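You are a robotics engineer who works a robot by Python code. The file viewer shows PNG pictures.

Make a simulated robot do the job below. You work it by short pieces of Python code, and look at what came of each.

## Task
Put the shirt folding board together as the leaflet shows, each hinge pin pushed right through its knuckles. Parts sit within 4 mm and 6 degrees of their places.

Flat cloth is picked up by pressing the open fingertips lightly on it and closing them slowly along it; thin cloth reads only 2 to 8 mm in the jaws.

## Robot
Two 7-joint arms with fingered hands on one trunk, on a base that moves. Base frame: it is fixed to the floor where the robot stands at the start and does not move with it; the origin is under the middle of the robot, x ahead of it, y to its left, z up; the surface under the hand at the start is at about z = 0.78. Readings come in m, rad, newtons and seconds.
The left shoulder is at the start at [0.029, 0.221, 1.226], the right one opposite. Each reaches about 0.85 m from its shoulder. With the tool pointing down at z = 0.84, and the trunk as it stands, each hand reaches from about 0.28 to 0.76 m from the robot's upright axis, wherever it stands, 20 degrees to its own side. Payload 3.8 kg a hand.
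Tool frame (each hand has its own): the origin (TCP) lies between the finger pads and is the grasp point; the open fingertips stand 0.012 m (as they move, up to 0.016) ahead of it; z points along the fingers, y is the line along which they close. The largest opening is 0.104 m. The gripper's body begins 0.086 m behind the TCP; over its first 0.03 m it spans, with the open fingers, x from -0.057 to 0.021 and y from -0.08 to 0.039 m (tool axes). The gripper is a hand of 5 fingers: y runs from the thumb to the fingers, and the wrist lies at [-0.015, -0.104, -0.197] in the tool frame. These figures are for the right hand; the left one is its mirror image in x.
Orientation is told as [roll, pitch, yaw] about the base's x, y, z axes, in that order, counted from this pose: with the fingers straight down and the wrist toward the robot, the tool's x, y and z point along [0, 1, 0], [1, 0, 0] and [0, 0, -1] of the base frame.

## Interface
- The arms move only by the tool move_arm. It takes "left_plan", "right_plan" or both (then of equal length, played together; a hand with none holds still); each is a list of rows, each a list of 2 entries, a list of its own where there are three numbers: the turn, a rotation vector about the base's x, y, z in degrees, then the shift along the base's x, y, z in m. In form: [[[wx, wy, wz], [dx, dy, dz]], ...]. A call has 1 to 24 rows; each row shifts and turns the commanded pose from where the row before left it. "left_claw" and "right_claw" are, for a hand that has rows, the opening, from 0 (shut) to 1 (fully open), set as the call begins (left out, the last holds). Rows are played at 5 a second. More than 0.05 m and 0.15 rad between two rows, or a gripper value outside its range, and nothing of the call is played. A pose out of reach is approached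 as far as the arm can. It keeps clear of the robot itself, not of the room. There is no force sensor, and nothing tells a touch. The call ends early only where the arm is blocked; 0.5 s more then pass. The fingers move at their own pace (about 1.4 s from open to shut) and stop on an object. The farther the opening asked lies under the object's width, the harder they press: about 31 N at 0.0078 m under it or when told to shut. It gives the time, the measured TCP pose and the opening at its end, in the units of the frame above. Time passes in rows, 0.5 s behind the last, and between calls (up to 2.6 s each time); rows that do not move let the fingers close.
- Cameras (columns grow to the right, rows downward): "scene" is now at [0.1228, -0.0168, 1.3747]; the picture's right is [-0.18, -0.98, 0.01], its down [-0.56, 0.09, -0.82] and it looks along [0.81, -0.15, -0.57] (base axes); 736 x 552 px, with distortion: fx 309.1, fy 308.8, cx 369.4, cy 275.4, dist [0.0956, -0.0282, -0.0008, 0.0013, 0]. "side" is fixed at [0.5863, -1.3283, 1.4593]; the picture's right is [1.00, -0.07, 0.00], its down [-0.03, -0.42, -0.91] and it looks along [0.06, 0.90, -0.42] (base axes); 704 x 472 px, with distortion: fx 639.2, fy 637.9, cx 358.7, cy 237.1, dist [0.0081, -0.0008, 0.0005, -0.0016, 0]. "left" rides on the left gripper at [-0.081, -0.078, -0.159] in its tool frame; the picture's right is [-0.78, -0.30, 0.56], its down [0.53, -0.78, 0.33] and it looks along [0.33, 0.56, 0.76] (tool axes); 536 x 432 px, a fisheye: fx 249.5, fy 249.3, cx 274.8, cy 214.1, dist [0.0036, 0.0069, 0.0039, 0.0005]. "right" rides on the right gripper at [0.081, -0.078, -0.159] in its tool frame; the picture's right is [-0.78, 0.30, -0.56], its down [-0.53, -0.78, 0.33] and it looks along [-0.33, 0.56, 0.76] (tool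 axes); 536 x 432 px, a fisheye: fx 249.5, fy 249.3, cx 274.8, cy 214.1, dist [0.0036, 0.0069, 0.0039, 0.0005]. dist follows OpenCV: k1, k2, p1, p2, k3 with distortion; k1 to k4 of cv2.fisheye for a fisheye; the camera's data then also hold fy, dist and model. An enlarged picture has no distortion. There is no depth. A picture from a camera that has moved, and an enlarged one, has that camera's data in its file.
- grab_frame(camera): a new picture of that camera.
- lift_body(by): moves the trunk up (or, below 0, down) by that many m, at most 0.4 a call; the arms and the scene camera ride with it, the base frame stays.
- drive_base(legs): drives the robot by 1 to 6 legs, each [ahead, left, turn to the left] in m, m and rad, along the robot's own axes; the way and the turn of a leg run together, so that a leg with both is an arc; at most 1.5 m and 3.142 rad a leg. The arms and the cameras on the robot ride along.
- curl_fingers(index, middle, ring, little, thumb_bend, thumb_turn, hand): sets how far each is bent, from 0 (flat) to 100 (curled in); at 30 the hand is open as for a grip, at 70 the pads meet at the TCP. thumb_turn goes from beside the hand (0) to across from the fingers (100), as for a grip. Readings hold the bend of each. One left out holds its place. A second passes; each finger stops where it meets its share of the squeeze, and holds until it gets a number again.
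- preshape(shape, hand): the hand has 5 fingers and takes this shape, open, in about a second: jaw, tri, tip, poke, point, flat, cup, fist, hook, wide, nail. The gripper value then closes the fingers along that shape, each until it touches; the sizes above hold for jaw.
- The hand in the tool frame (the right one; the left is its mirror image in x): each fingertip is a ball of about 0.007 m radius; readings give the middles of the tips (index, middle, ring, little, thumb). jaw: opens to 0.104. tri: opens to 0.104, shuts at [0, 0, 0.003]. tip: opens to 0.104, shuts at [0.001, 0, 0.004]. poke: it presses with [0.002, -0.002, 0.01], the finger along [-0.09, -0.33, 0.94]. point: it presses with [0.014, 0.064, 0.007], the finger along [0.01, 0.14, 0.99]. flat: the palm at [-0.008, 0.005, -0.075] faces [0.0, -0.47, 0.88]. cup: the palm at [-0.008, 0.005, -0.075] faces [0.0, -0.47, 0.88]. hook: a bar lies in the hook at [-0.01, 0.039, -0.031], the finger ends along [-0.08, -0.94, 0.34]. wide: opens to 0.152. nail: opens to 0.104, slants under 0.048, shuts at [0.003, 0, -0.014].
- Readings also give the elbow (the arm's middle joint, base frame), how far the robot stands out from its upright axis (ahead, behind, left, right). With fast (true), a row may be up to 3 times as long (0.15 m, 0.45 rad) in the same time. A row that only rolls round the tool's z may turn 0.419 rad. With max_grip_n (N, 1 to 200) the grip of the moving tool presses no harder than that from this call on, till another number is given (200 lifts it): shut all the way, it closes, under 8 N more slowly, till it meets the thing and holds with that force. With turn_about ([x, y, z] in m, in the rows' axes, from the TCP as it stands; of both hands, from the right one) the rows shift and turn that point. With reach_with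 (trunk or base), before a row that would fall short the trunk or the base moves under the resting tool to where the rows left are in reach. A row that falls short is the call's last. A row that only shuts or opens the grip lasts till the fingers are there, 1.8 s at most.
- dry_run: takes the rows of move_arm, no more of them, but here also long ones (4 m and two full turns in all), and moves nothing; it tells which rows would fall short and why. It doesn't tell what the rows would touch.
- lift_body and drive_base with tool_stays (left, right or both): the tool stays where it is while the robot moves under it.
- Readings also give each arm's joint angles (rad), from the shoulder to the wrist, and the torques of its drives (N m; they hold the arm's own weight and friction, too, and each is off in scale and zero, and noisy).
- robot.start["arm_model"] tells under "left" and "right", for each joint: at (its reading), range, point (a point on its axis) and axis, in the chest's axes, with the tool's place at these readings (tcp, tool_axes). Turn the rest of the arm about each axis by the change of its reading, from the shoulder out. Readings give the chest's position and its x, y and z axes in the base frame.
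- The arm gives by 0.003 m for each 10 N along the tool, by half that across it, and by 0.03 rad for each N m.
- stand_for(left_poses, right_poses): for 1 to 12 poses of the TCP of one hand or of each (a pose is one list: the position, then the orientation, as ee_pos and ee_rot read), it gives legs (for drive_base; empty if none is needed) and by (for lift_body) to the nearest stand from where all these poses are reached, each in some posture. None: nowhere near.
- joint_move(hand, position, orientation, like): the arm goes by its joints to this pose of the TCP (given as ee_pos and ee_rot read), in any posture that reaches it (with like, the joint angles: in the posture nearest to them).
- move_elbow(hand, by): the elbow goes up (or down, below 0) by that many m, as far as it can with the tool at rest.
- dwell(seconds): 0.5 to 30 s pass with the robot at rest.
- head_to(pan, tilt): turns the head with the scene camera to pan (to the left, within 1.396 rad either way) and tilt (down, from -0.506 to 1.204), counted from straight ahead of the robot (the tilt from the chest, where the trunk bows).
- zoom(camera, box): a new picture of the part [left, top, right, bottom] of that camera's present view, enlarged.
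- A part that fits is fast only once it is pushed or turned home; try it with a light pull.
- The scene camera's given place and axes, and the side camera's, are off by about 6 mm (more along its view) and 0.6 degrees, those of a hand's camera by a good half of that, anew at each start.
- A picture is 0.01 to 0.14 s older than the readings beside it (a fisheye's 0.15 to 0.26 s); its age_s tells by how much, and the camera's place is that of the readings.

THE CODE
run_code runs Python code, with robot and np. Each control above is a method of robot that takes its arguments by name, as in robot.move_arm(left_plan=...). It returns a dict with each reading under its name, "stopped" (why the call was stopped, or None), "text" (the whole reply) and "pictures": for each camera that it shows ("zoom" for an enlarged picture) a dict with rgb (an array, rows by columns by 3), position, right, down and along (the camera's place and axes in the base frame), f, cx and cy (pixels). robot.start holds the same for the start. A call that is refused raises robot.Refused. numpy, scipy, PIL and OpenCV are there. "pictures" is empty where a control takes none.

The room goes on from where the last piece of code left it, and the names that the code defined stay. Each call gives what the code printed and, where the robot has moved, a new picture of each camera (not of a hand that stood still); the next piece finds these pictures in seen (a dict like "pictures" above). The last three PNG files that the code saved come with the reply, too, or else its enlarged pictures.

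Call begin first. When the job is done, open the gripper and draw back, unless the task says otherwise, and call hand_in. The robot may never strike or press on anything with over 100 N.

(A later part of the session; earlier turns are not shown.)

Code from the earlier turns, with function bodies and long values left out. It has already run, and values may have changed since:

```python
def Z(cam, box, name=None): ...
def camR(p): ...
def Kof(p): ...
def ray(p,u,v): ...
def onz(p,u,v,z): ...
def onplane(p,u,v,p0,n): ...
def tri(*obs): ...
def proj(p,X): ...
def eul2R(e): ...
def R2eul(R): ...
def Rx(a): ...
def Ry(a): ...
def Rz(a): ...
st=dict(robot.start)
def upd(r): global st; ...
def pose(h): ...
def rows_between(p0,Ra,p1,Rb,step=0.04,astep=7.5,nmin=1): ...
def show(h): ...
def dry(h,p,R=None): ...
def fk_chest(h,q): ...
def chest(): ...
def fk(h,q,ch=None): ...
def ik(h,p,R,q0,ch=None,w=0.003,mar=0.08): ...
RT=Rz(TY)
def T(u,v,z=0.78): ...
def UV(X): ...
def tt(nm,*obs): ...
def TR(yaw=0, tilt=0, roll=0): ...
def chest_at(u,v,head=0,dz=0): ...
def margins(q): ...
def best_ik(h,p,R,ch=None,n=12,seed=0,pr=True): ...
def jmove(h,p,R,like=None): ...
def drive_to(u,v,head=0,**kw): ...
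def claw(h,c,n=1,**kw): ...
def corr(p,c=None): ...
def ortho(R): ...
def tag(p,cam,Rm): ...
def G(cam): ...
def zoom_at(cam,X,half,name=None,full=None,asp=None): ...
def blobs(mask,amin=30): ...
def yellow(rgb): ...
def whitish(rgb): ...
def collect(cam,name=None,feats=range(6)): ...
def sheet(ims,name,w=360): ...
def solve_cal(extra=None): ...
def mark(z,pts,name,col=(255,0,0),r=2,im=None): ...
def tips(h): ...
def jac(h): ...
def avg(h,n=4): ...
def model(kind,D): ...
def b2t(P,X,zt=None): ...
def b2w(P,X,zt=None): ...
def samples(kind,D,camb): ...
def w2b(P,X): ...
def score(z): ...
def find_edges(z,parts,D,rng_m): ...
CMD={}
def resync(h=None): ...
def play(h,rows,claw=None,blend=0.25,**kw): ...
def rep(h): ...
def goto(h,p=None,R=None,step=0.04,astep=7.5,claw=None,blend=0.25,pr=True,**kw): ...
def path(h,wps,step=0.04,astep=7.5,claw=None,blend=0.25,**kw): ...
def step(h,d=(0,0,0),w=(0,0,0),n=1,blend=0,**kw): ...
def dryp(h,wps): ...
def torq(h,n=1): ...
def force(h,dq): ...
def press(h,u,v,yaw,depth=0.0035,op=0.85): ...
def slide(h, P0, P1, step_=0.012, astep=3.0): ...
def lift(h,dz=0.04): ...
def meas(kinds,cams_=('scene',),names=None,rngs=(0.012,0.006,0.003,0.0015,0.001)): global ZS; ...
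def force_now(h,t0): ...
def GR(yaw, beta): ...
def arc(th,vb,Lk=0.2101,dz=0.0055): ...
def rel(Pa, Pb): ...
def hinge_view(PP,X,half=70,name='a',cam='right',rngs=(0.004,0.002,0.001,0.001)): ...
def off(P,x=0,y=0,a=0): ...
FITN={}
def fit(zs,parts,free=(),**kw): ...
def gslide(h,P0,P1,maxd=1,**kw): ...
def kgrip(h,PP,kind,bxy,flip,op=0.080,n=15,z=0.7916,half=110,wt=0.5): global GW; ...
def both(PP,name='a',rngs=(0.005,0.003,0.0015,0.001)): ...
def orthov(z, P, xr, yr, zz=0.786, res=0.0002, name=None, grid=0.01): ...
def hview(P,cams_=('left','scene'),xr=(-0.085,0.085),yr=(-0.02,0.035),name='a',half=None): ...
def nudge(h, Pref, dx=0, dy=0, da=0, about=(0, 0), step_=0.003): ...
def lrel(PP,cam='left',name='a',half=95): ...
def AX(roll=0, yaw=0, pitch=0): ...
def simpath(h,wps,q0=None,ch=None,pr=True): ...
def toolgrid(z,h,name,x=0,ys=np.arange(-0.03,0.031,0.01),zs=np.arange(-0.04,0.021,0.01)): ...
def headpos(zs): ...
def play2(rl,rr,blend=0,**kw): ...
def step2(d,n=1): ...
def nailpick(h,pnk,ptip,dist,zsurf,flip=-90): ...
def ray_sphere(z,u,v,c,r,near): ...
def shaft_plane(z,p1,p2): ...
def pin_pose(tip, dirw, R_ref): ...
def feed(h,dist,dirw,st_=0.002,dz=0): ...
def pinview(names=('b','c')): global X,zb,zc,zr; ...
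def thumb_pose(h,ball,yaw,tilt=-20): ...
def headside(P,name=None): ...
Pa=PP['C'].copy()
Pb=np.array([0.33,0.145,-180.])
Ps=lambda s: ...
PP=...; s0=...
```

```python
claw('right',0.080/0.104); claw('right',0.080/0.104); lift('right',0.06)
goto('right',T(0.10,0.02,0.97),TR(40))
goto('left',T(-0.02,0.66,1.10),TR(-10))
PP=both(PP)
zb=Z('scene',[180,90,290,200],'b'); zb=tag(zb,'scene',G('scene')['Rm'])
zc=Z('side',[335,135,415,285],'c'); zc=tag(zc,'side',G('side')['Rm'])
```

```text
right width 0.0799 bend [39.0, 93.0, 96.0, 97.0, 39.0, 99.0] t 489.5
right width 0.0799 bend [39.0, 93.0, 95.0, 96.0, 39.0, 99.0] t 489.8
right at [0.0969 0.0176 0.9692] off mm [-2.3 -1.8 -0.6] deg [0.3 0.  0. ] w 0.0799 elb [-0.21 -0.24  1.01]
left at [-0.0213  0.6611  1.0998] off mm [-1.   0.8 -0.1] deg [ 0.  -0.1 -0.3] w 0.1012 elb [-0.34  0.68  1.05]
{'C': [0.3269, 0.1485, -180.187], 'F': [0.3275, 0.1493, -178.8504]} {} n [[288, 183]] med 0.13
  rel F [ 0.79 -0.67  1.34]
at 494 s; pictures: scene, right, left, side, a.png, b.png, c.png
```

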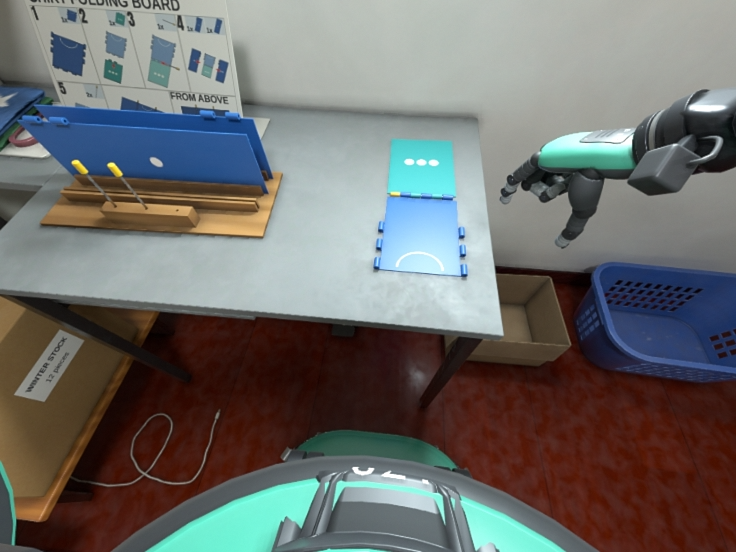

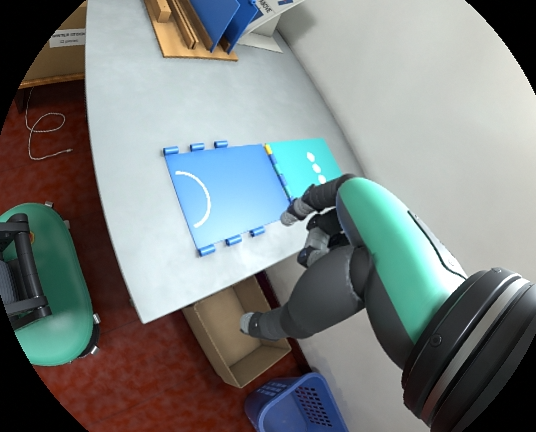

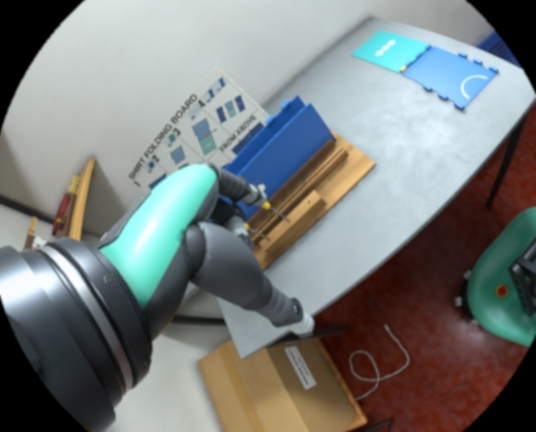

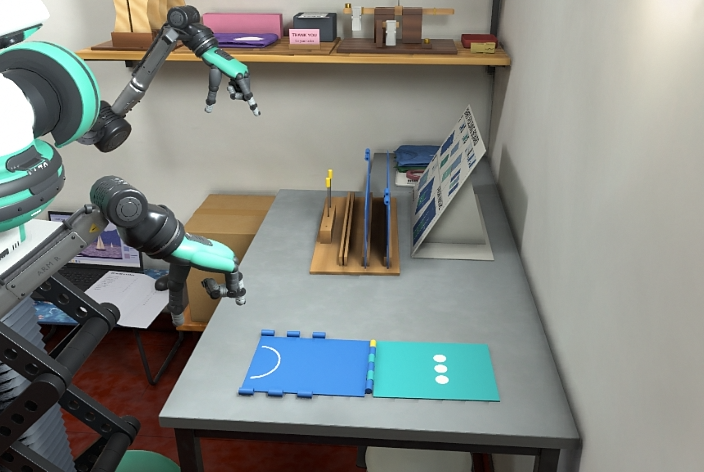

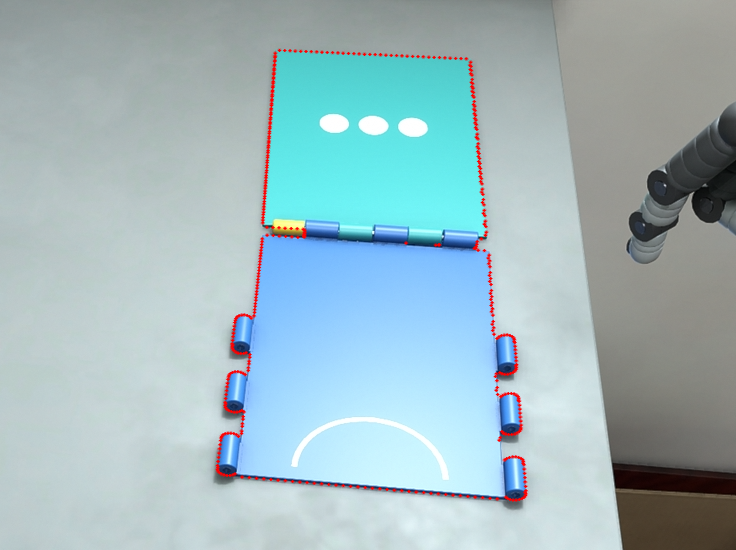

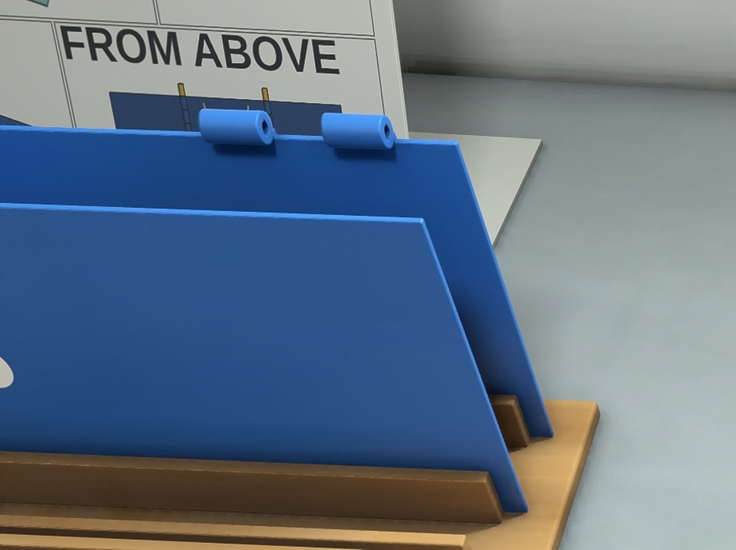

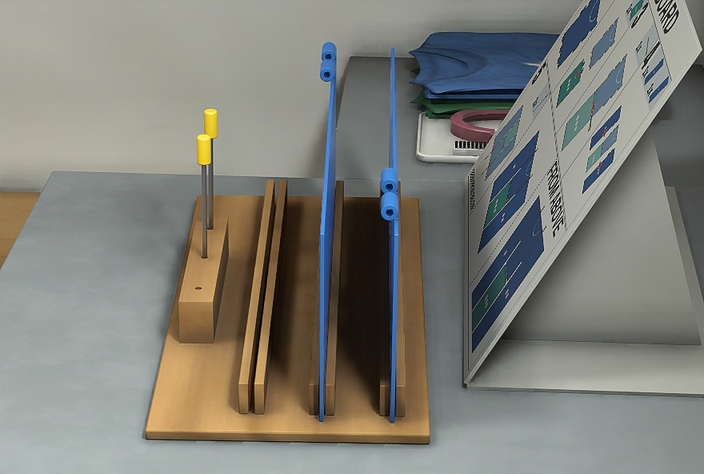

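```python
k1=tt('outer',(zb,388,131),(zc,389,212)); k2=tt('inner',(zb,265,127),(zc,389,186))
tt('top corner',(zb,457,142),(zc,396,233)); tt('bottom corner',(zb,551,436),(zc,392,421))
RA=RT@Rz(2.9)@np.array([0,1.,0])
KC=(k1+RA*0.03555+k2+RA*(0.03555-0.048))/2; print(UV(KC))
for (bu,bv,hd,dz) in [(-0.33,0.45,0,-0.02),(-0.33,0.45,12,-0.02),(-0.33,0.42,12,0.03)]:
  for beta in (30,40):
    ch=chest_at(bu,bv,hd,dz); R=GR(92.9,beta); print('base',bu,bv,hd,dz,'beta',beta)
    qs=best_ik('right',KC,R,ch,n=6,pr=False)
    if not qs: print('none'); continue
    q0=min(qs,key=lambda q:np.linalg.norm(q-np.array(st['right_joint angles'])))
    up=np.array([0,0,0.047])
    simpath('right',[(KC,R),(KC+up,R),(KC+up-RA*0.2,R),(KC+up-RA*0.40,R),(T(0.24,0.2,0.99),GR(55,20)),(T(0.155,0.44,0.97),GR(0,10)),(T(0.155,0.30,0.792),GR(0,0))],q0,ch)
```

```text
outer [0.3384 0.5236 0.9399] [0.0001, 0.0001]
inner [0.3367 0.5722 0.9399] [0.0002, 0.0002]
top corner [0.3439 0.5001 0.9339] [0.0005, 0.0005]
bottom corner [0.3446 0.5016 0.7895] [0.0005, 0.0005]
[0.3369 0.5595 0.9399]
base -0.33 0.45 0 -0.02 beta 30
[ 1.2  -0.18 -0.65  0.62  0.96 -0.99 -1.39] err 0.000 0.000 elb [-0.04  0.3   1.11] wrist [0.26 0.45 1.12]
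[ 1.25 -0.17 -0.65  0.69  0.95 -1.07 -1.32] err 0.000 0.000 elb [-0.03  0.29  1.12] wrist [0.26 0.45 1.17]
[ 1.1   0.23 -0.5   1.01  1.11 -1.29 -1.49] err 0.000 0.000 elb [-0.04  0.18  1.08] wrist [0.27 0.25 1.17]
[ 1.23  0.44 -0.37  0.64  1.26 -1.43 -1.92] err 0.000 0.003 elb [-0.05  0.11  1.13] wrist [0.28 0.05 1.17]
[ 0.67  0.61 -0.24  1.73  0.91 -1.43 -0.71] err 0.000 0.002 elb [-0.14  0.07  1.02] wrist [0.14 0.14 1.18]
[ 0.68  0.01 -0.72  1.84 -0.13 -1.89  0.57] err 0.000 0.001 elb [-0.12  0.25  0.98] wrist [0.05 0.46 1.17]
[ 0.22  0.39 -0.45  1.86  0.1  -1.25  0.55] err 0.000 0.001 elb [-0.24  0.13  0.94] wrist [0.05 0.29 0.99]
base -0.33 0.45 0 -0.02 beta 40
[ 1.   -0.17 -0.53  0.9   0.71 -0.95 -1.42] err 0.000 0.000 elb [-0.06  0.29  1.06] wrist [0.23 0.45 1.1 ]
[ 1.05 -0.16 -0.52  0.96  0.7  -1.04 -1.35] err 0.000 0.000 elb [-0.05  0.29  1.07] wrist [0.23 0.45 1.15]
[ 0.92  0.19 -0.32  1.21  0.94 -1.25 -1.59] err 0.000 0.001 elb [-0.07  0.18  1.04] wrist [0.24 0.25 1.15]
[ 1.02  0.43 -0.13  0.93  1.15 -1.39 -1.97] err 0.000 0.001 elb [-0.07  0.11  1.07] wrist [0.25 0.05 1.15]
[ 0.63  0.41 -0.07  1.73  0.74 -1.56 -0.83] err 0.000 0.001 elb [-0.13  0.11  1.  ] wrist [0.14 0.14 1.18]
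[ 0.57 -0.13 -0.61  1.84 -0.32 -1.85  0.41] err 0.000 0.001 elb [-0.14  0.28  0.97] wrist [0.05 0.46 1.17]
[ 0.14  0.19 -0.29  1.86 -0.   -1.26  0.35] err 0.000 0.001 elb [-0.25  0.18  0.92] wrist [0.05 0.29 0.99]
base -0.33 0.45 12 -0.02 beta 30
[ 0.97  0.08 -0.48  1.07  0.78 -1.14 -1.22] err 0.000 0.000 elb [-0.02  0.28  1.05] wrist [0.26 0.45 1.12]
[ 1.03  0.09 -0.47  1.11  0.79 -1.22 -1.17] err 0.000 0.000 elb [-0.01  0.28  1.06] wrist [0.26 0.45 1.17]
[ 0.86  0.43 -0.23  1.32  1.03 -1.39 -1.4 ] err 0.000 0.001 elb [-0.03  0.17  1.04] wrist [0.27 0.25 1.17]
[ 0.89  0.68 -0.04  1.04  1.23 -1.53 -1.78] err 0.000 0.001 elb [-0.04  0.1   1.07] wrist [0.28 0.05 1.17]
[ 0.36  0.62  0.19  1.91  0.85 -1.55 -0.74] err 0.000 0.001 elb [-0.13  0.09  0.99] wrist [0.14 0.14 1.18]
[ 0.51  0.06 -0.5   2.02 -0.28 -1.96  0.48] err 0.000 0.001 elb [-0.11  0.27  0.95] wrist [0.05 0.46 1.17]
[-0.06  0.32 -0.11  2.02  0.03 -1.27  0.46] err 0.000 0.001 elb [-0.24  0.15  0.93] wrist [0.05 0.29 0.99]
base -0.33 0.45 12 -0.02 beta 40
[ 0.85  0.12 -0.5   1.24  0.7  -1.02 -1.23] err 0.000 0.000 elb [-0.03  0.26  1.02] wrist [0.23 0.45 1.1 ]
[ 0.92  0.13 -0.49  1.29  0.7  -1.11 -1.19] err 0.000 0.000 elb [-0.02  0.27  1.03] wrist [0.23 0.45 1.15]
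[ 0.73  0.47 -0.22  1.48  1.02 -1.24 -1.45] err 0.000 0.001 elb [-0.05  0.15  1.02] wrist [0.24 0.25 1.15]
[ 0.71  0.71  0.04  1.22  1.29 -1.39 -1.85] err 0.000 0.001 elb [-0.06  0.09  1.05] wrist [0.25 0.05 1.15]
[ 0.36  0.66  0.17  1.91  0.88 -1.52 -0.72] err 0.000 0.001 elb [-0.13  0.08  1.  ] wrist [0.14 0.14 1.18]
[ 0.52  0.08 -0.52  2.02 -0.25 -1.96  0.51] err 0.000 0.001 elb [-0.11  0.26  0.96] wrist [0.05 0.46 1.17]
[-0.05  0.35 -0.13  2.02  0.05 -1.26  0.49] err 0.000 0.001 elb [-0.24  0.14  0.93] wrist [0.05 0.29 0.99]
base -0.33 0.42 12 0.03 beta 30
[ 0.99  0.03 -0.58  0.89  0.83 -0.97 -1.25] err 0.000 0.000 elb [-0.02  0.27  1.1 ] wrist [0.26 0.45 1.12]
[ 1.03  0.05 -0.58  0.98  0.82 -1.06 -1.18] err 0.000 0.000 elb [-0.01  0.26  1.11] wrist [0.26 0.45 1.17]
[ 0.83  0.44 -0.36  1.27  1.06 -1.24 -1.39] err 0.000 0.001 elb [-0.03  0.14  1.08] wrist [0.27 0.25 1.17]
[ 0.81  0.68 -0.15  1.06  1.3  -1.38 -1.78] err 0.000 0.001 elb [-0.05  0.07  1.11] wrist [0.28 0.05 1.17]
[ 0.28  0.67  0.05  1.91  0.84 -1.36 -0.66] err 0.000 0.002 elb [-0.14  0.05  1.04] wrist [0.14 0.14 1.18]
[ 0.44  0.02 -0.56  1.91 -0.35 -1.82  0.55] err 0.000 0.001 elb [-0.13  0.25  0.99] wrist [0.05 0.46 1.17]
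[-0.03  0.32 -0.24  1.88 -0.05 -1.15  0.59] err 0.000 0.001 elb [-0.24  0.13  0.98] wrist [0.05 0.29 0.99]
base -0.33 0.42 12 0.03 beta 40
[ 0.84  0.03 -0.51  1.08  0.65 -0.89 -1.29] err 0.000 0.000 elb [-0.04  0.26  1.07] wrist [0.23 0.45 1.1 ]
[ 0.88  0.04 -0.5   1.16  0.64 -0.99 -1.23] err 0.000 0.000 elb [-0.03  0.26  1.08] wrist [0.23 0.45 1.15]
[ 0.68  0.4  -0.26  1.42  0.96 -1.14 -1.48] err 0.000 0.001 elb [-0.06  0.14  1.05] wrist [0.24 0.25 1.15]
[ 0.64  0.65  0.01  1.23  1.27 -1.29 -1.87] err 0.000 0.001 elb [-0.07  0.07  1.08] wrist [0.25 0.05 1.15]
[ 0.29  0.56  0.11  1.91  0.77 -1.43 -0.73] err 0.000 0.002 elb [-0.14  0.07  1.02] wrist [0.14 0.14 1.18]
[ 0.4  -0.06 -0.51  1.91 -0.43 -1.79  0.48] err 0.000 0.001 elb [-0.15  0.26  0.99] wrist [0.05 0.46 1.17]
[-0.05  0.23 -0.18  1.88 -0.09 -1.14  0.49] err 0.000 0.001 elb [-0.25  0.15  0.97] wrist [0.05 0.29 0.99]
at 494 s; pictures: none, as the robot has not moved
```

```python
goto('left',T(0.0,0.48,1.12),TR(-10)); goto('right',T(0.08,0.02,1.05),GR(60,20))
drive_to(-0.335,0.45,12); resync()
upd(robot.head_to(pan=-0.15,tilt=0.75)); resync(); rep('left'); rep('right')
R2=GR(92.9,33); print(st['chest position'])
dryp('right',[(KC+[0,0,0.10]-RT[:,0]*0.04,R2),(KC,R2),(KC+[0,0,0.047],R2),(KC+[0,0,0.047]-RA*0.40,R2)])
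```

```text
left at [0.0007 0.479  1.12  ] off mm [ 0.5 -0.7  0. ] deg [ 0.2  0.1 -0.2] w 0.1012 elb [-0.29  0.71  1.15]
right at [0.081  0.0197 1.052 ] off mm [ 0.8 -0.2  1.5] deg [-0.2 -0.2  0.1] w 0.0799 elb [-0.19 -0.25  1.05]
base at [-0.3325  0.4522] head 12.103408786402682
left at [-0.0508  0.7938  1.1199] off mm [0. 0. 0.] deg [0. 0. 0.] w 0.1012 elb [-0.39  0.96  1.15]
right at [0.1224 0.3593 1.0511] off mm [0. 0. 0.] deg [0. 0. 0.] w 0.0799 elb [-0.08  0.04  1.05]
[0.0667, -0.0332, 1.1878]
every row is in reach
at 502 s; pictures: scene, right, left, side
```

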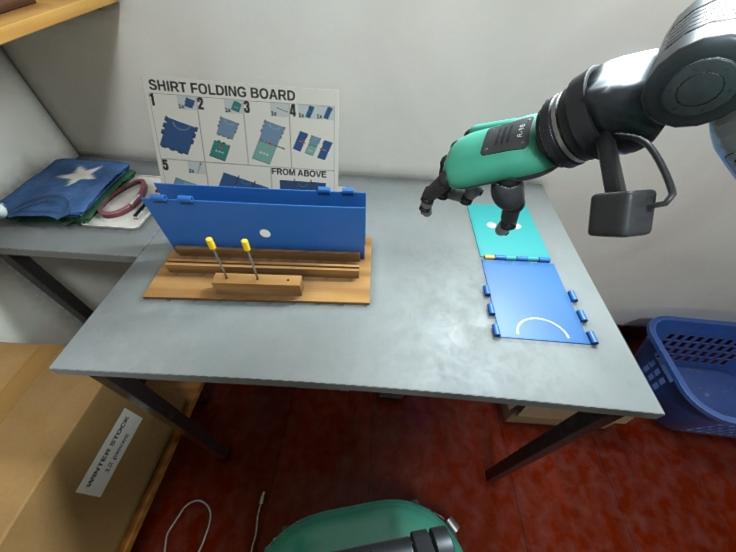

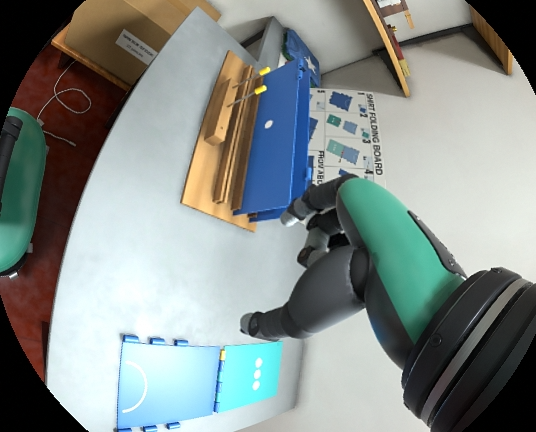

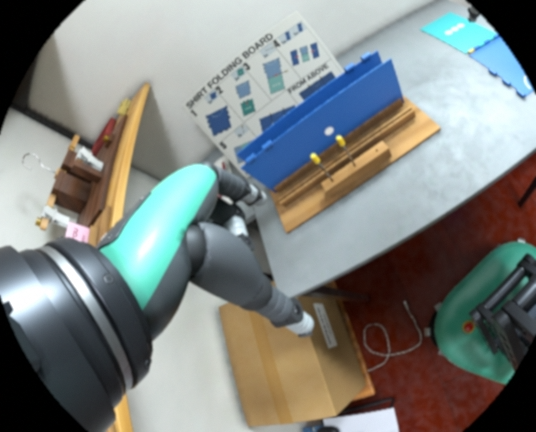

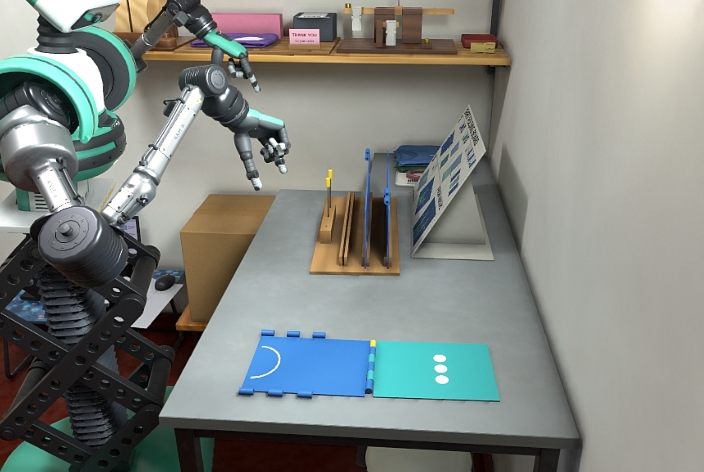

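```python
zb=zoom_at('scene',KC,40)
mark(zb,[KC+RA*s for s in(-0.03555,-0.01245,0.01245,0.03555)],'a')
TG=KC+[0,0,0.001]-0.0033*R2[:,2]
path('right',[(TG+[0,0,0.10]-RT[:,0]*0.05,R2),(TG+[0,0,0.035],R2)],claw=0.084/0.104)
upd(robot.dwell(seconds=0.5))
zr=zoom_at('right',KC,75); mark(zr,[KC+RA*s for s in(-0.03555,-0.01245,0.01245,0.03555)],'b')
zc=zoom_at('side',KC+[0,0,0.02],45); im=mark(zc,[KC+RA*s for s in(-0.03555,0.01245)],None); mark(zc,tips('right')[[0,4]],'c',col=(0,255,0),im=im)
print([UV(t).round(4) for t in tips('right')[[0,4]]])
```

```text
right at [0.3352 0.5595 0.9766] off mm [ 0.   0.1 -1.5] deg [-0.1  0.   0. ] w 0.0838 elb [0.02 0.23 1.06]
[array([0.3347, 0.6087, 0.9737]), array([0.3394, 0.5096, 0.9738])]
at 505 s; pictures: scene, right, side, a.png, b.png, c.png
```

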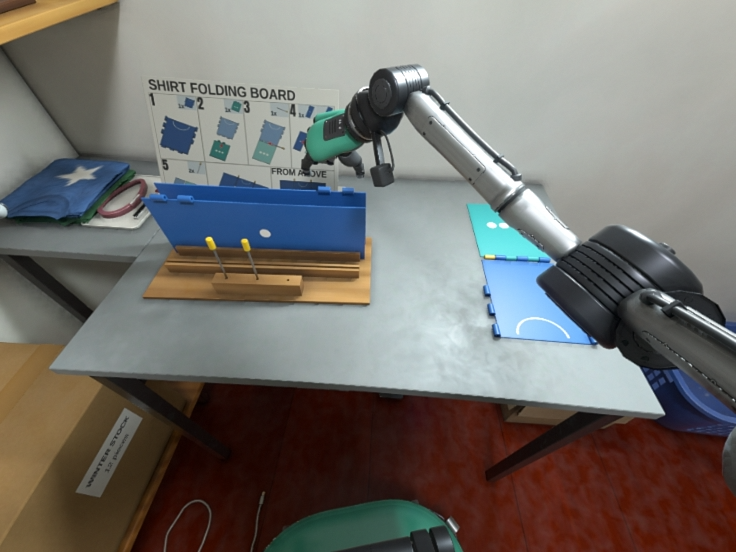

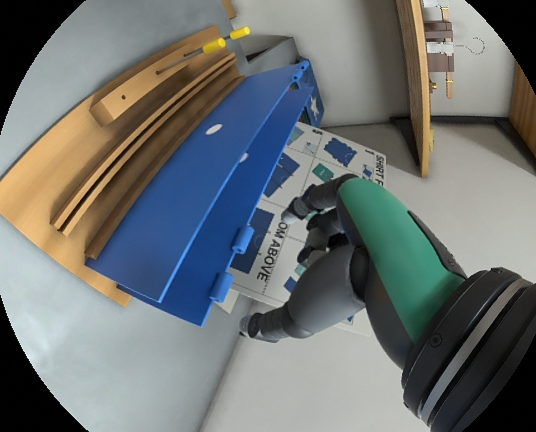

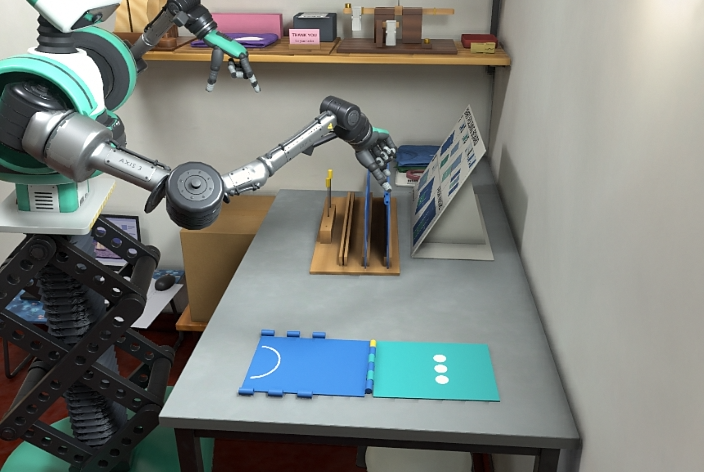

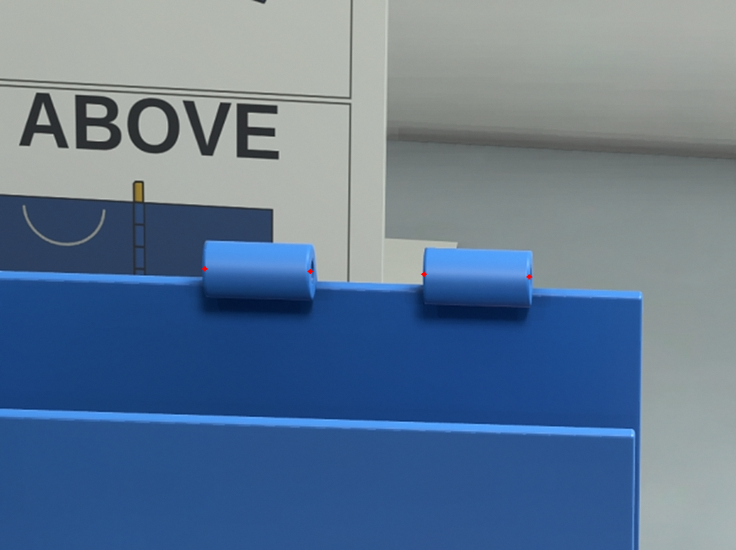

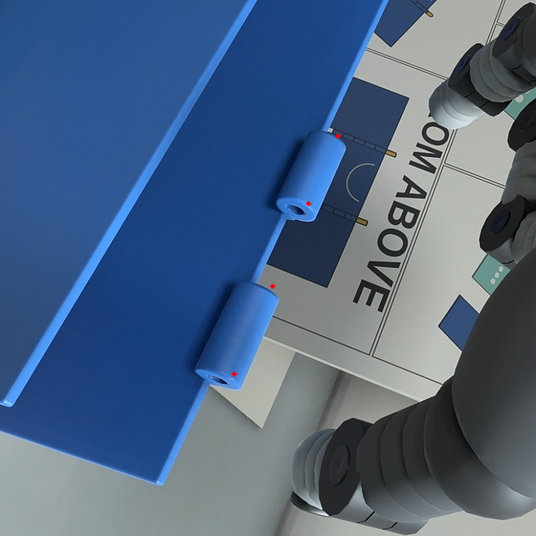

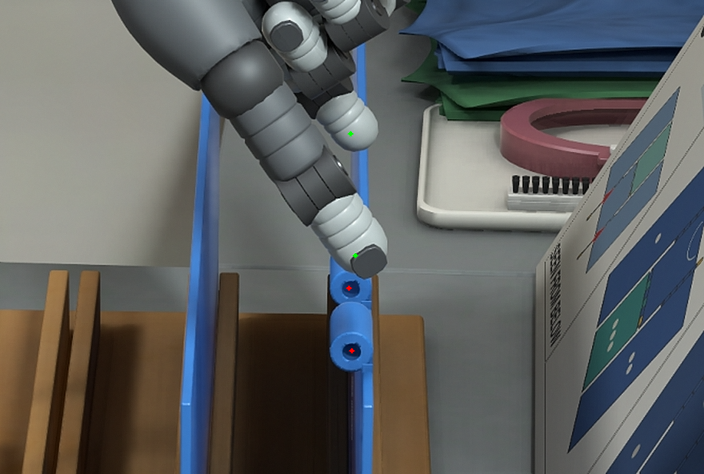

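```python
TG2=TG+RT@np.array([-0.0026,0,-0.0008])
goto('right',TG2+[0,0,0.012],R2,step=0.008); t0=torq('right',2)
goto('right',TG2+[0,0,0.004],R2,step=0.004,blend=0); print(force_now('right',t0))
goto('right',TG2,R2,step=0.002,blend=0); print(force_now('right',t0))
upd(robot.dwell(seconds=0.5))
zr=zoom_at('right',KC,70); mark(zr,tips('right')[[0,4]],'a',col=(0,255,0))
zc=zoom_at('side',KC+[0,0,0.01],35); im=mark(zc,[KC+RA*s for s in(-0.03555,0.01245,-0.0495,0.0495)],None); mark(zc,tips('right')[[0,4]],'b',col=(0,255,0),im=im)
zb=zoom_at('scene',KC,45,'c')
```

```text
right at [0.3326 0.5599 0.9548] off mm [ 0.   0.4 -0. ] deg [-0.1 -0.   0.1] w 0.0838 elb [0.01 0.23 1.05]
right at [0.3333 0.56   0.9474] off mm [0.7 0.6 0.5] deg [-0.2 -0.   0.1] w 0.0838 elb [0.01 0.23 1.04]
[ 1.5  1.7 -0.7]
right at [0.3336 0.5597 0.9442] off mm [1.1 0.4 1.3] deg [-0.2 -0.   0.1] w 0.0838 elb [0.01 0.23 1.04]
[ 0.2 -0.1  0.3]
at 508 s; pictures: scene, right, side, a.png, b.png, c.png
```

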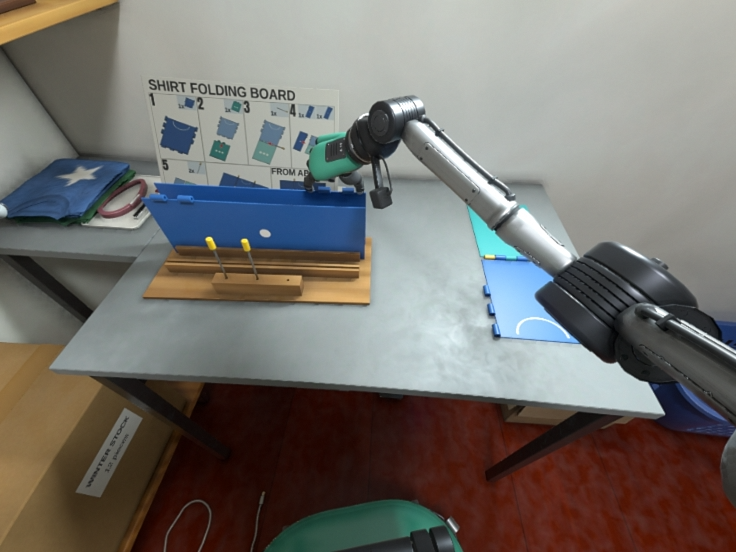

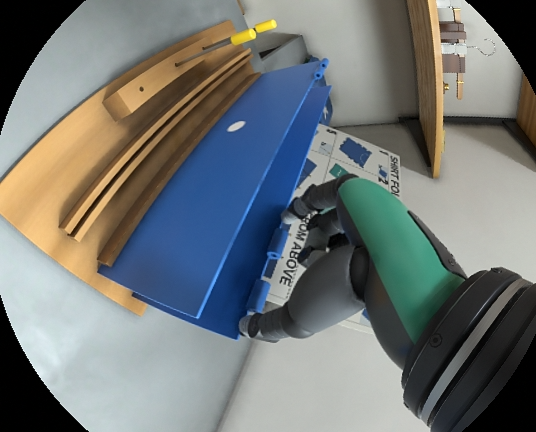

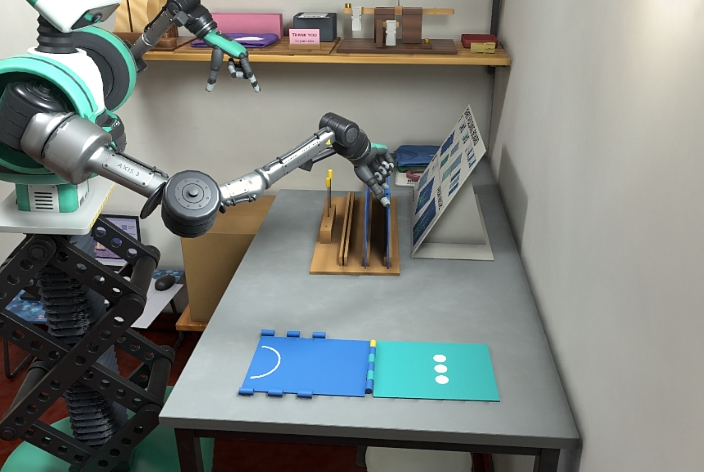

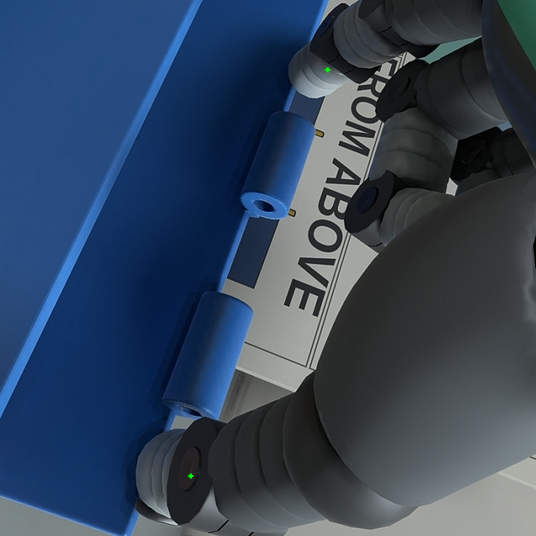

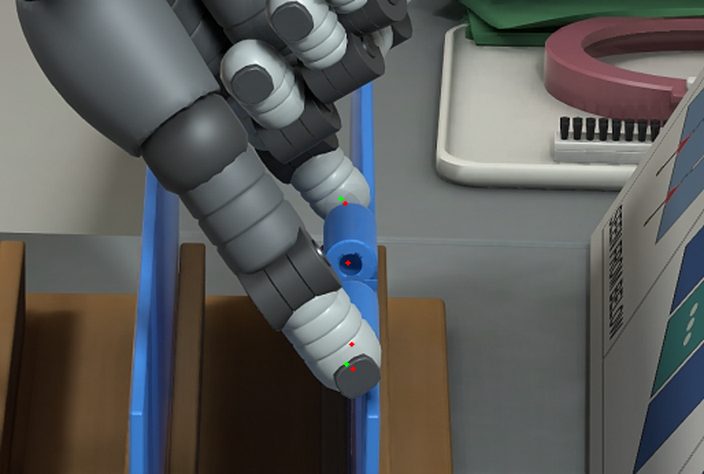

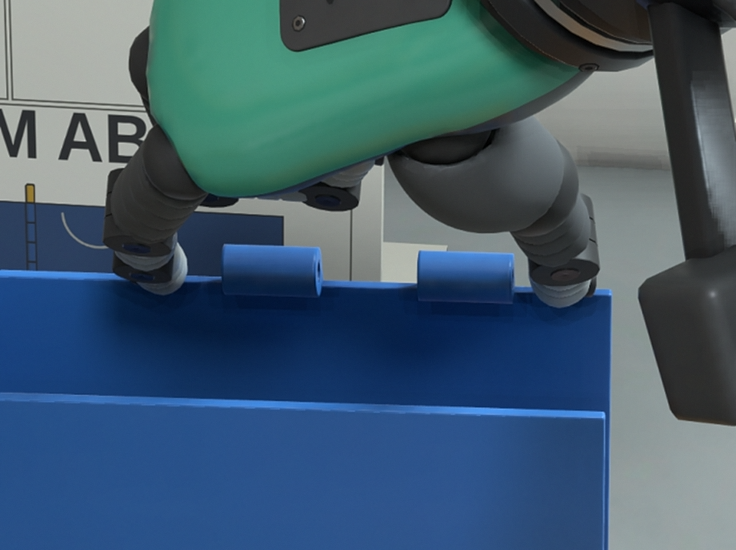

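```python
claw('right',0.0,max_grip_n=25); claw('right',0.0); GW=st['right_gripper_width']
print(np.array(st['right_fingertips'])[[0,4]])
t0=torq('right',2)
for i in range(4):
    step('right',(0,0,0.003)); print(force_now('right',t0),st['right_gripper_width'],np.array(st['right_fingertips'])[[0,4]].ravel())
upd(robot.dwell(seconds=1.0)); rep('right')
zr=zoom_at('right',KC,70,'a')
zc=Z('side',[335,135,415,285],'b')
zb=Z('scene',[130,160,390,290],'c')
```

```text
right width 0.0615 bend [46.0, 97.0, 99.0, 100.0, 46.0, 100.0] t 509.6
right width 0.0612 bend [46.0, 100.0, 100.0, 100.0, 46.0, 100.0] t 510.1
[[ 0.0004  0.0367  0.004 ]
 [ 0.0013 -0.0409  0.0023]]
[-1.6 -2.1 -0.4] 0.0612 [ 0.0019  0.0364  0.004   0.0013 -0.0409  0.0023]
[-0.8 -0.7 -1.3] 0.0612 [ 0.0019  0.0364  0.004   0.0013 -0.0409  0.0023]
[ 0.7 -0.  -1.3] 0.0611 [ 0.0019  0.0364  0.004   0.0013 -0.0409  0.0023]
[-1.5 -1.7 -1.2] 0.0611 [ 0.0019  0.0364  0.004   0.0013 -0.0409  0.0023]
right at [0.3319 0.5604 0.9545] off mm [-0.6  1.  -0.4] deg [-0.1 -0.  -0.2] w 0.0611 elb [0.01 0.23 1.05]
at 515 s; pictures: scene, right, side, a.png, b.png, c.png
```

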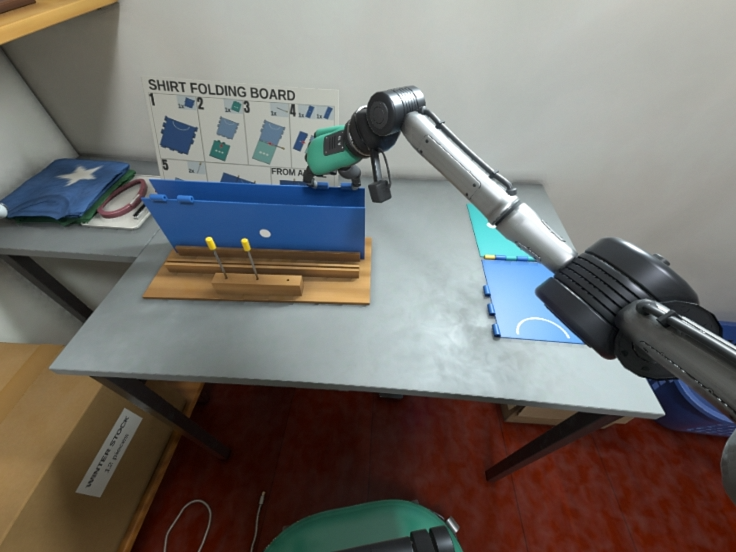

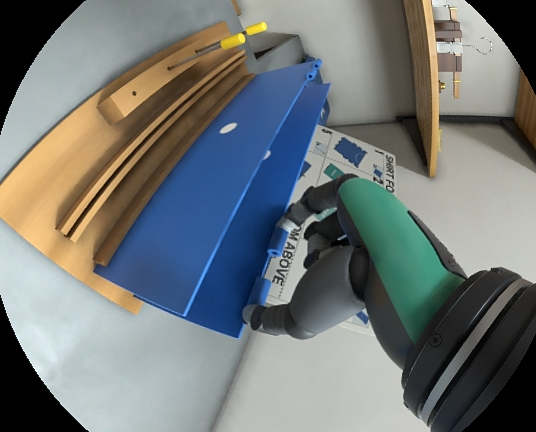

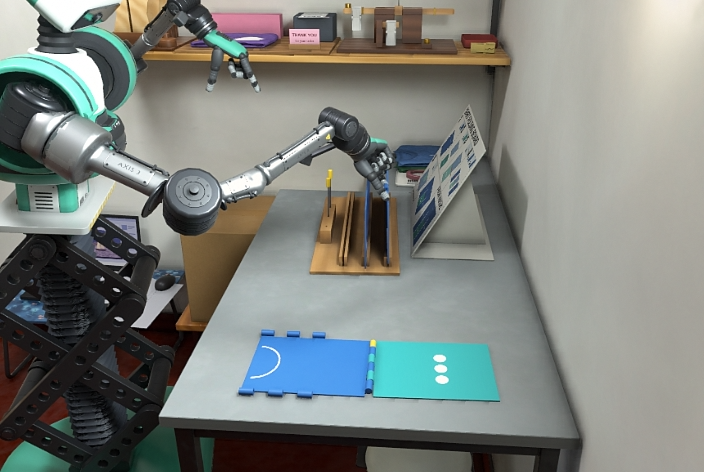

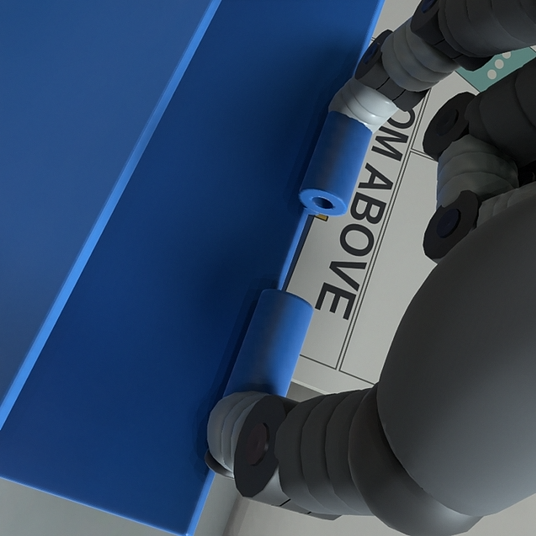

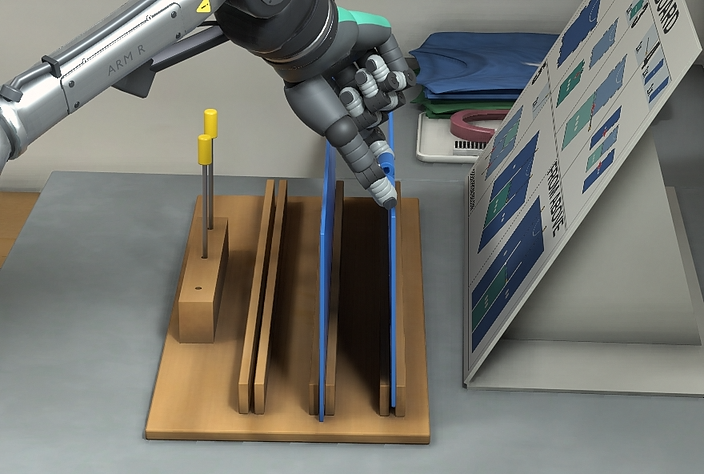

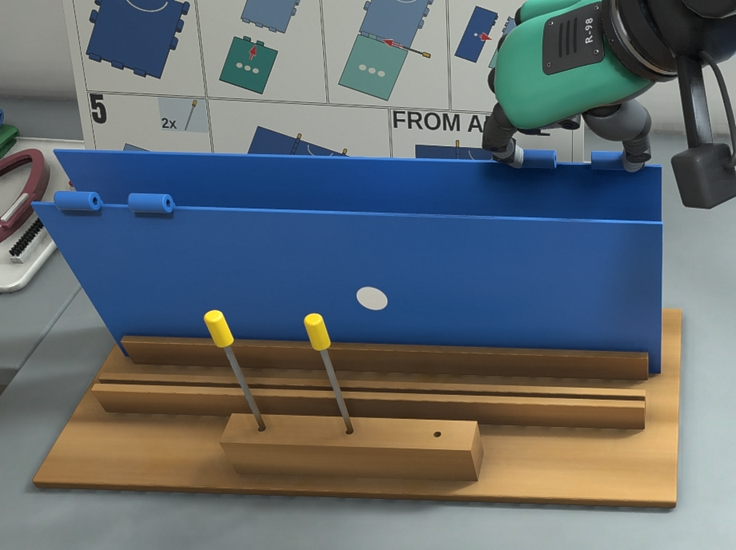

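```python
NA=np.cross(RA,[0,0,1.])  # rack normal, away from the robot
def farcorner(name=None):
    X0=pose('right')[0]+RA*0.36+[0,0,-0.009]+NA*0.008
    z=zoom_at('scene',X0,18,name); im=z['rgb'].astype(int); m=(im[...,2]-im[...,0]>60)&(im[...,2]-im[...,1]>35)
    return z,m,X0
z,m,X0=farcorner('a'); print(proj(z,X0))
upd(robot.dwell(seconds=5)); z,m,X0=farcorner('b'); print(proj(z,X0),st['right_gripper_width'],np.array(st['right_fingertips'])[[0,4]].ravel())
```

```text
[[364.0169 280.6245]]
[[363.3303 281.5803]] 0.0616 [ 0.0019  0.0364  0.004   0.0013 -0.0409  0.0023]
at 520 s; pictures: scene, side, a.png, b.png
```

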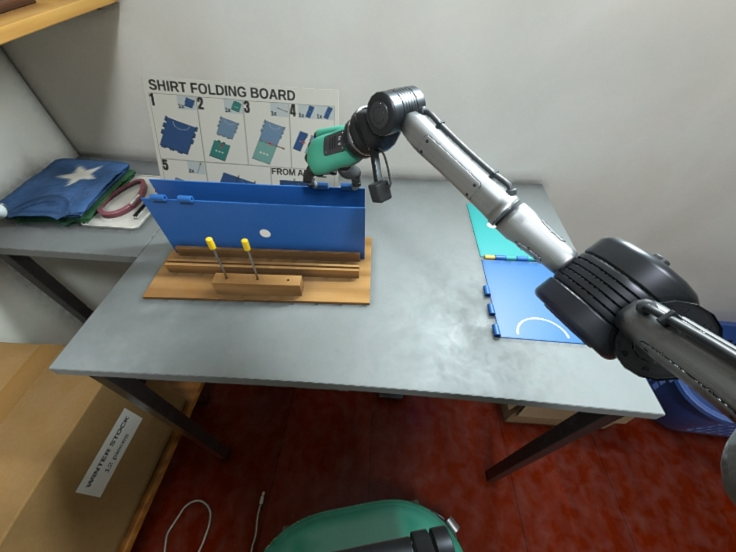

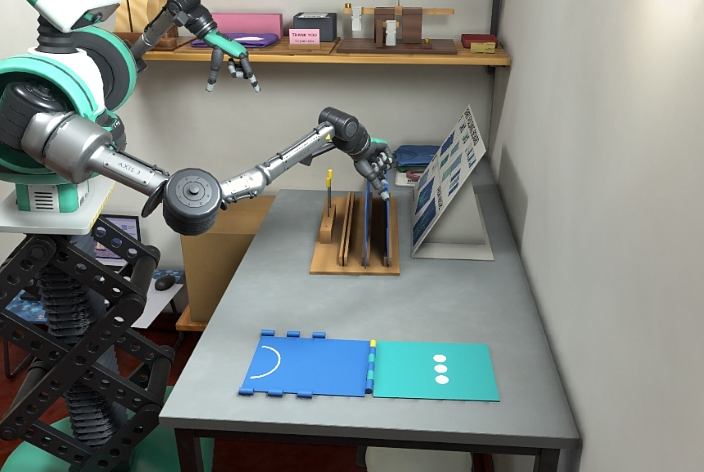

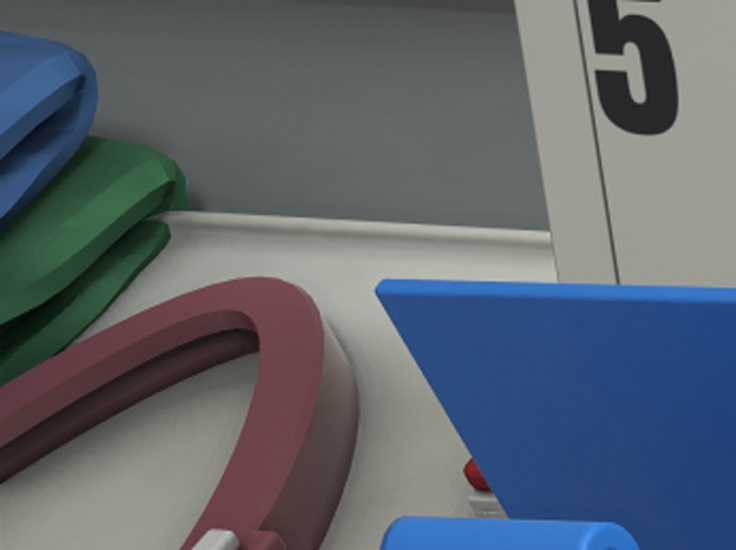

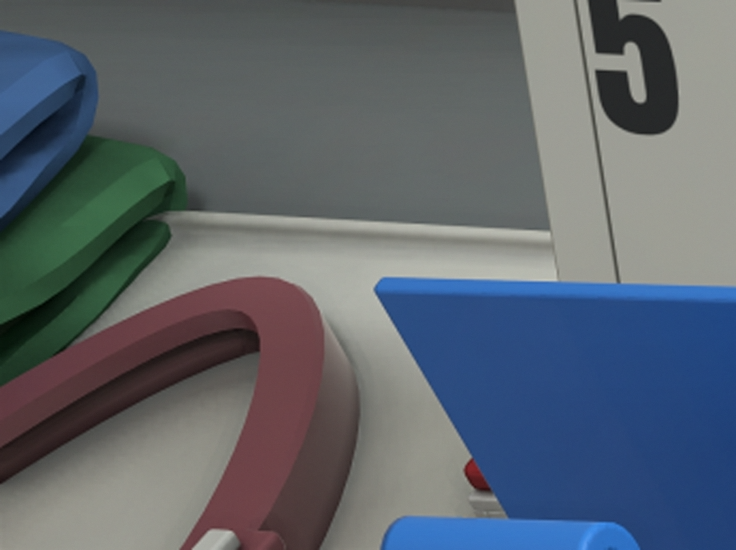

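```python
step('right',(0,0,0.016),n=4); step('right',(0,0,0.022),n=5); upd(robot.dwell(seconds=1.5)); rep('right')
print(np.array(st['right_fingertips'])[[0,4]].ravel())
zc=Z('side',[335,110,425,285],'b')
zb=Z('scene',[120,140,390,290],'c')
```

```text
right at [0.3332 0.5579 0.9924] off mm [ 0.6 -1.5 -0.5] deg [-0.   0.1  0.4] w 0.0611 elb [0.02 0.23 1.06]
[ 0.0019  0.0364  0.004   0.0028 -0.0412  0.0029]
at 524 s; pictures: scene, right, side, b.png, c.png
```

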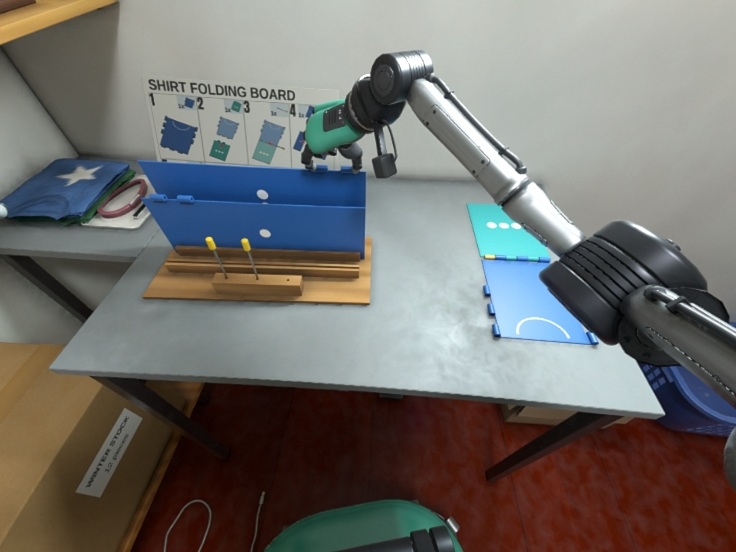

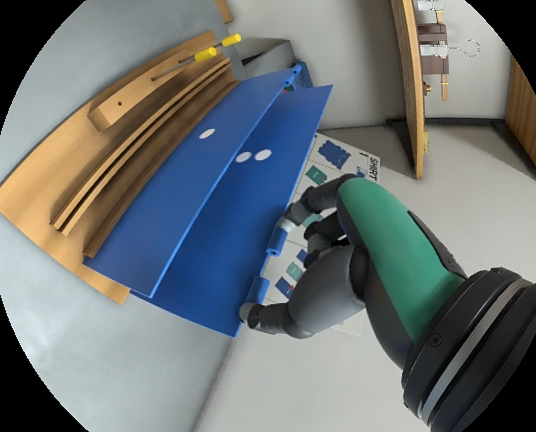

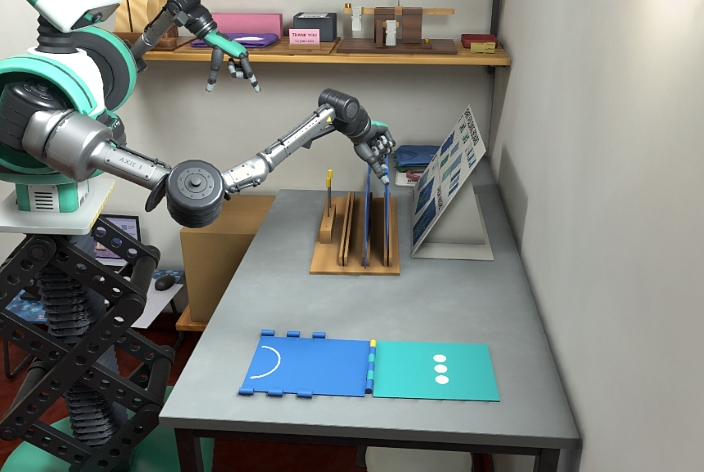

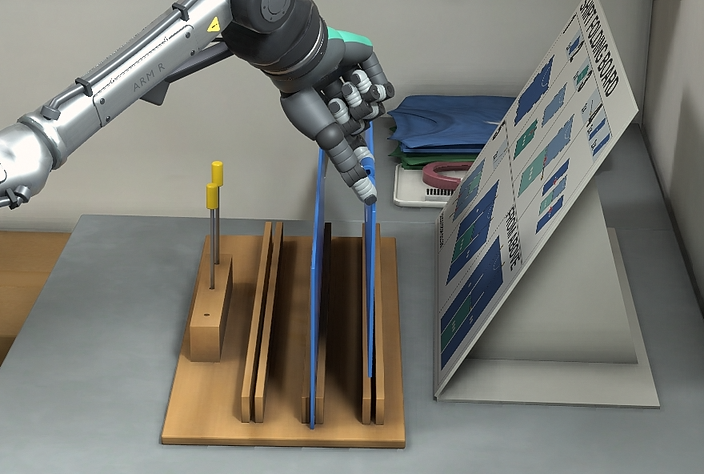

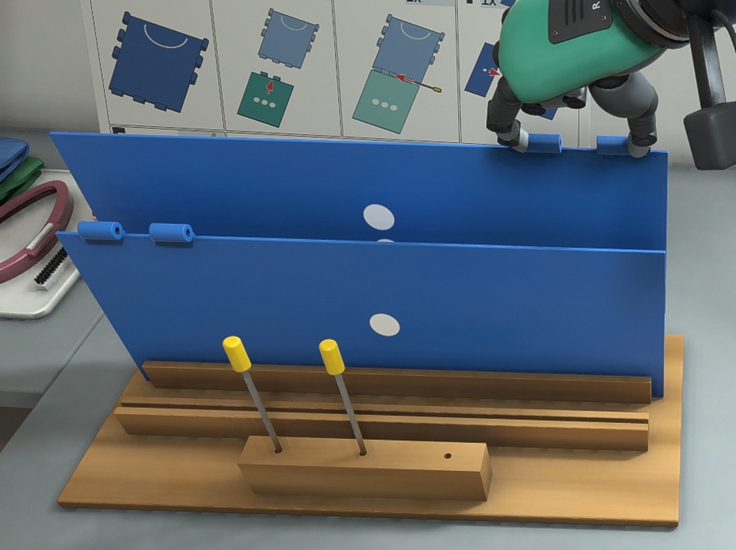

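```python
p0=CMD['right'][0].copy()
path('right',[(p0-RA*0.02,R2)],step=0.007,blend=0)
path('right',[(p0-RA*0.20,R2)],step=0.018,blend=0)
Z('side',[335,110,425,320],'a')
if st['right_gripper_width']<GW-0.003: raise RuntimeError('grip')
path('right',[(p0-RA*0.385,R2)],step=0.018,blend=0)
upd(robot.dwell(seconds=0.5)); print(st['right_joint angles'])
```

```text
right at [0.3339 0.5384 0.9926] off mm [ 0.4 -1.  -0.3] deg [-0.   0.1  0.4] w 0.0612 elb [0.02 0.22 1.06]
right at [0.3442 0.3607 0.994 ] off mm [1.6 1.1 1.1] deg [ 0.1 -0.1 -0. ] w 0.0612 elb [-0.02  0.11  1.05]
right at [0.3546 0.177  0.9922] off mm [ 2.6  2.1 -0.7] deg [ 0.2  0.1 -0.1] w 0.0612 elb [-0.05  0.05  1.08]
[0.899, 0.927, -0.33, 1.236, 1.559, -1.335, -1.656]
at 531 s; pictures: scene, right, side, a.png
```

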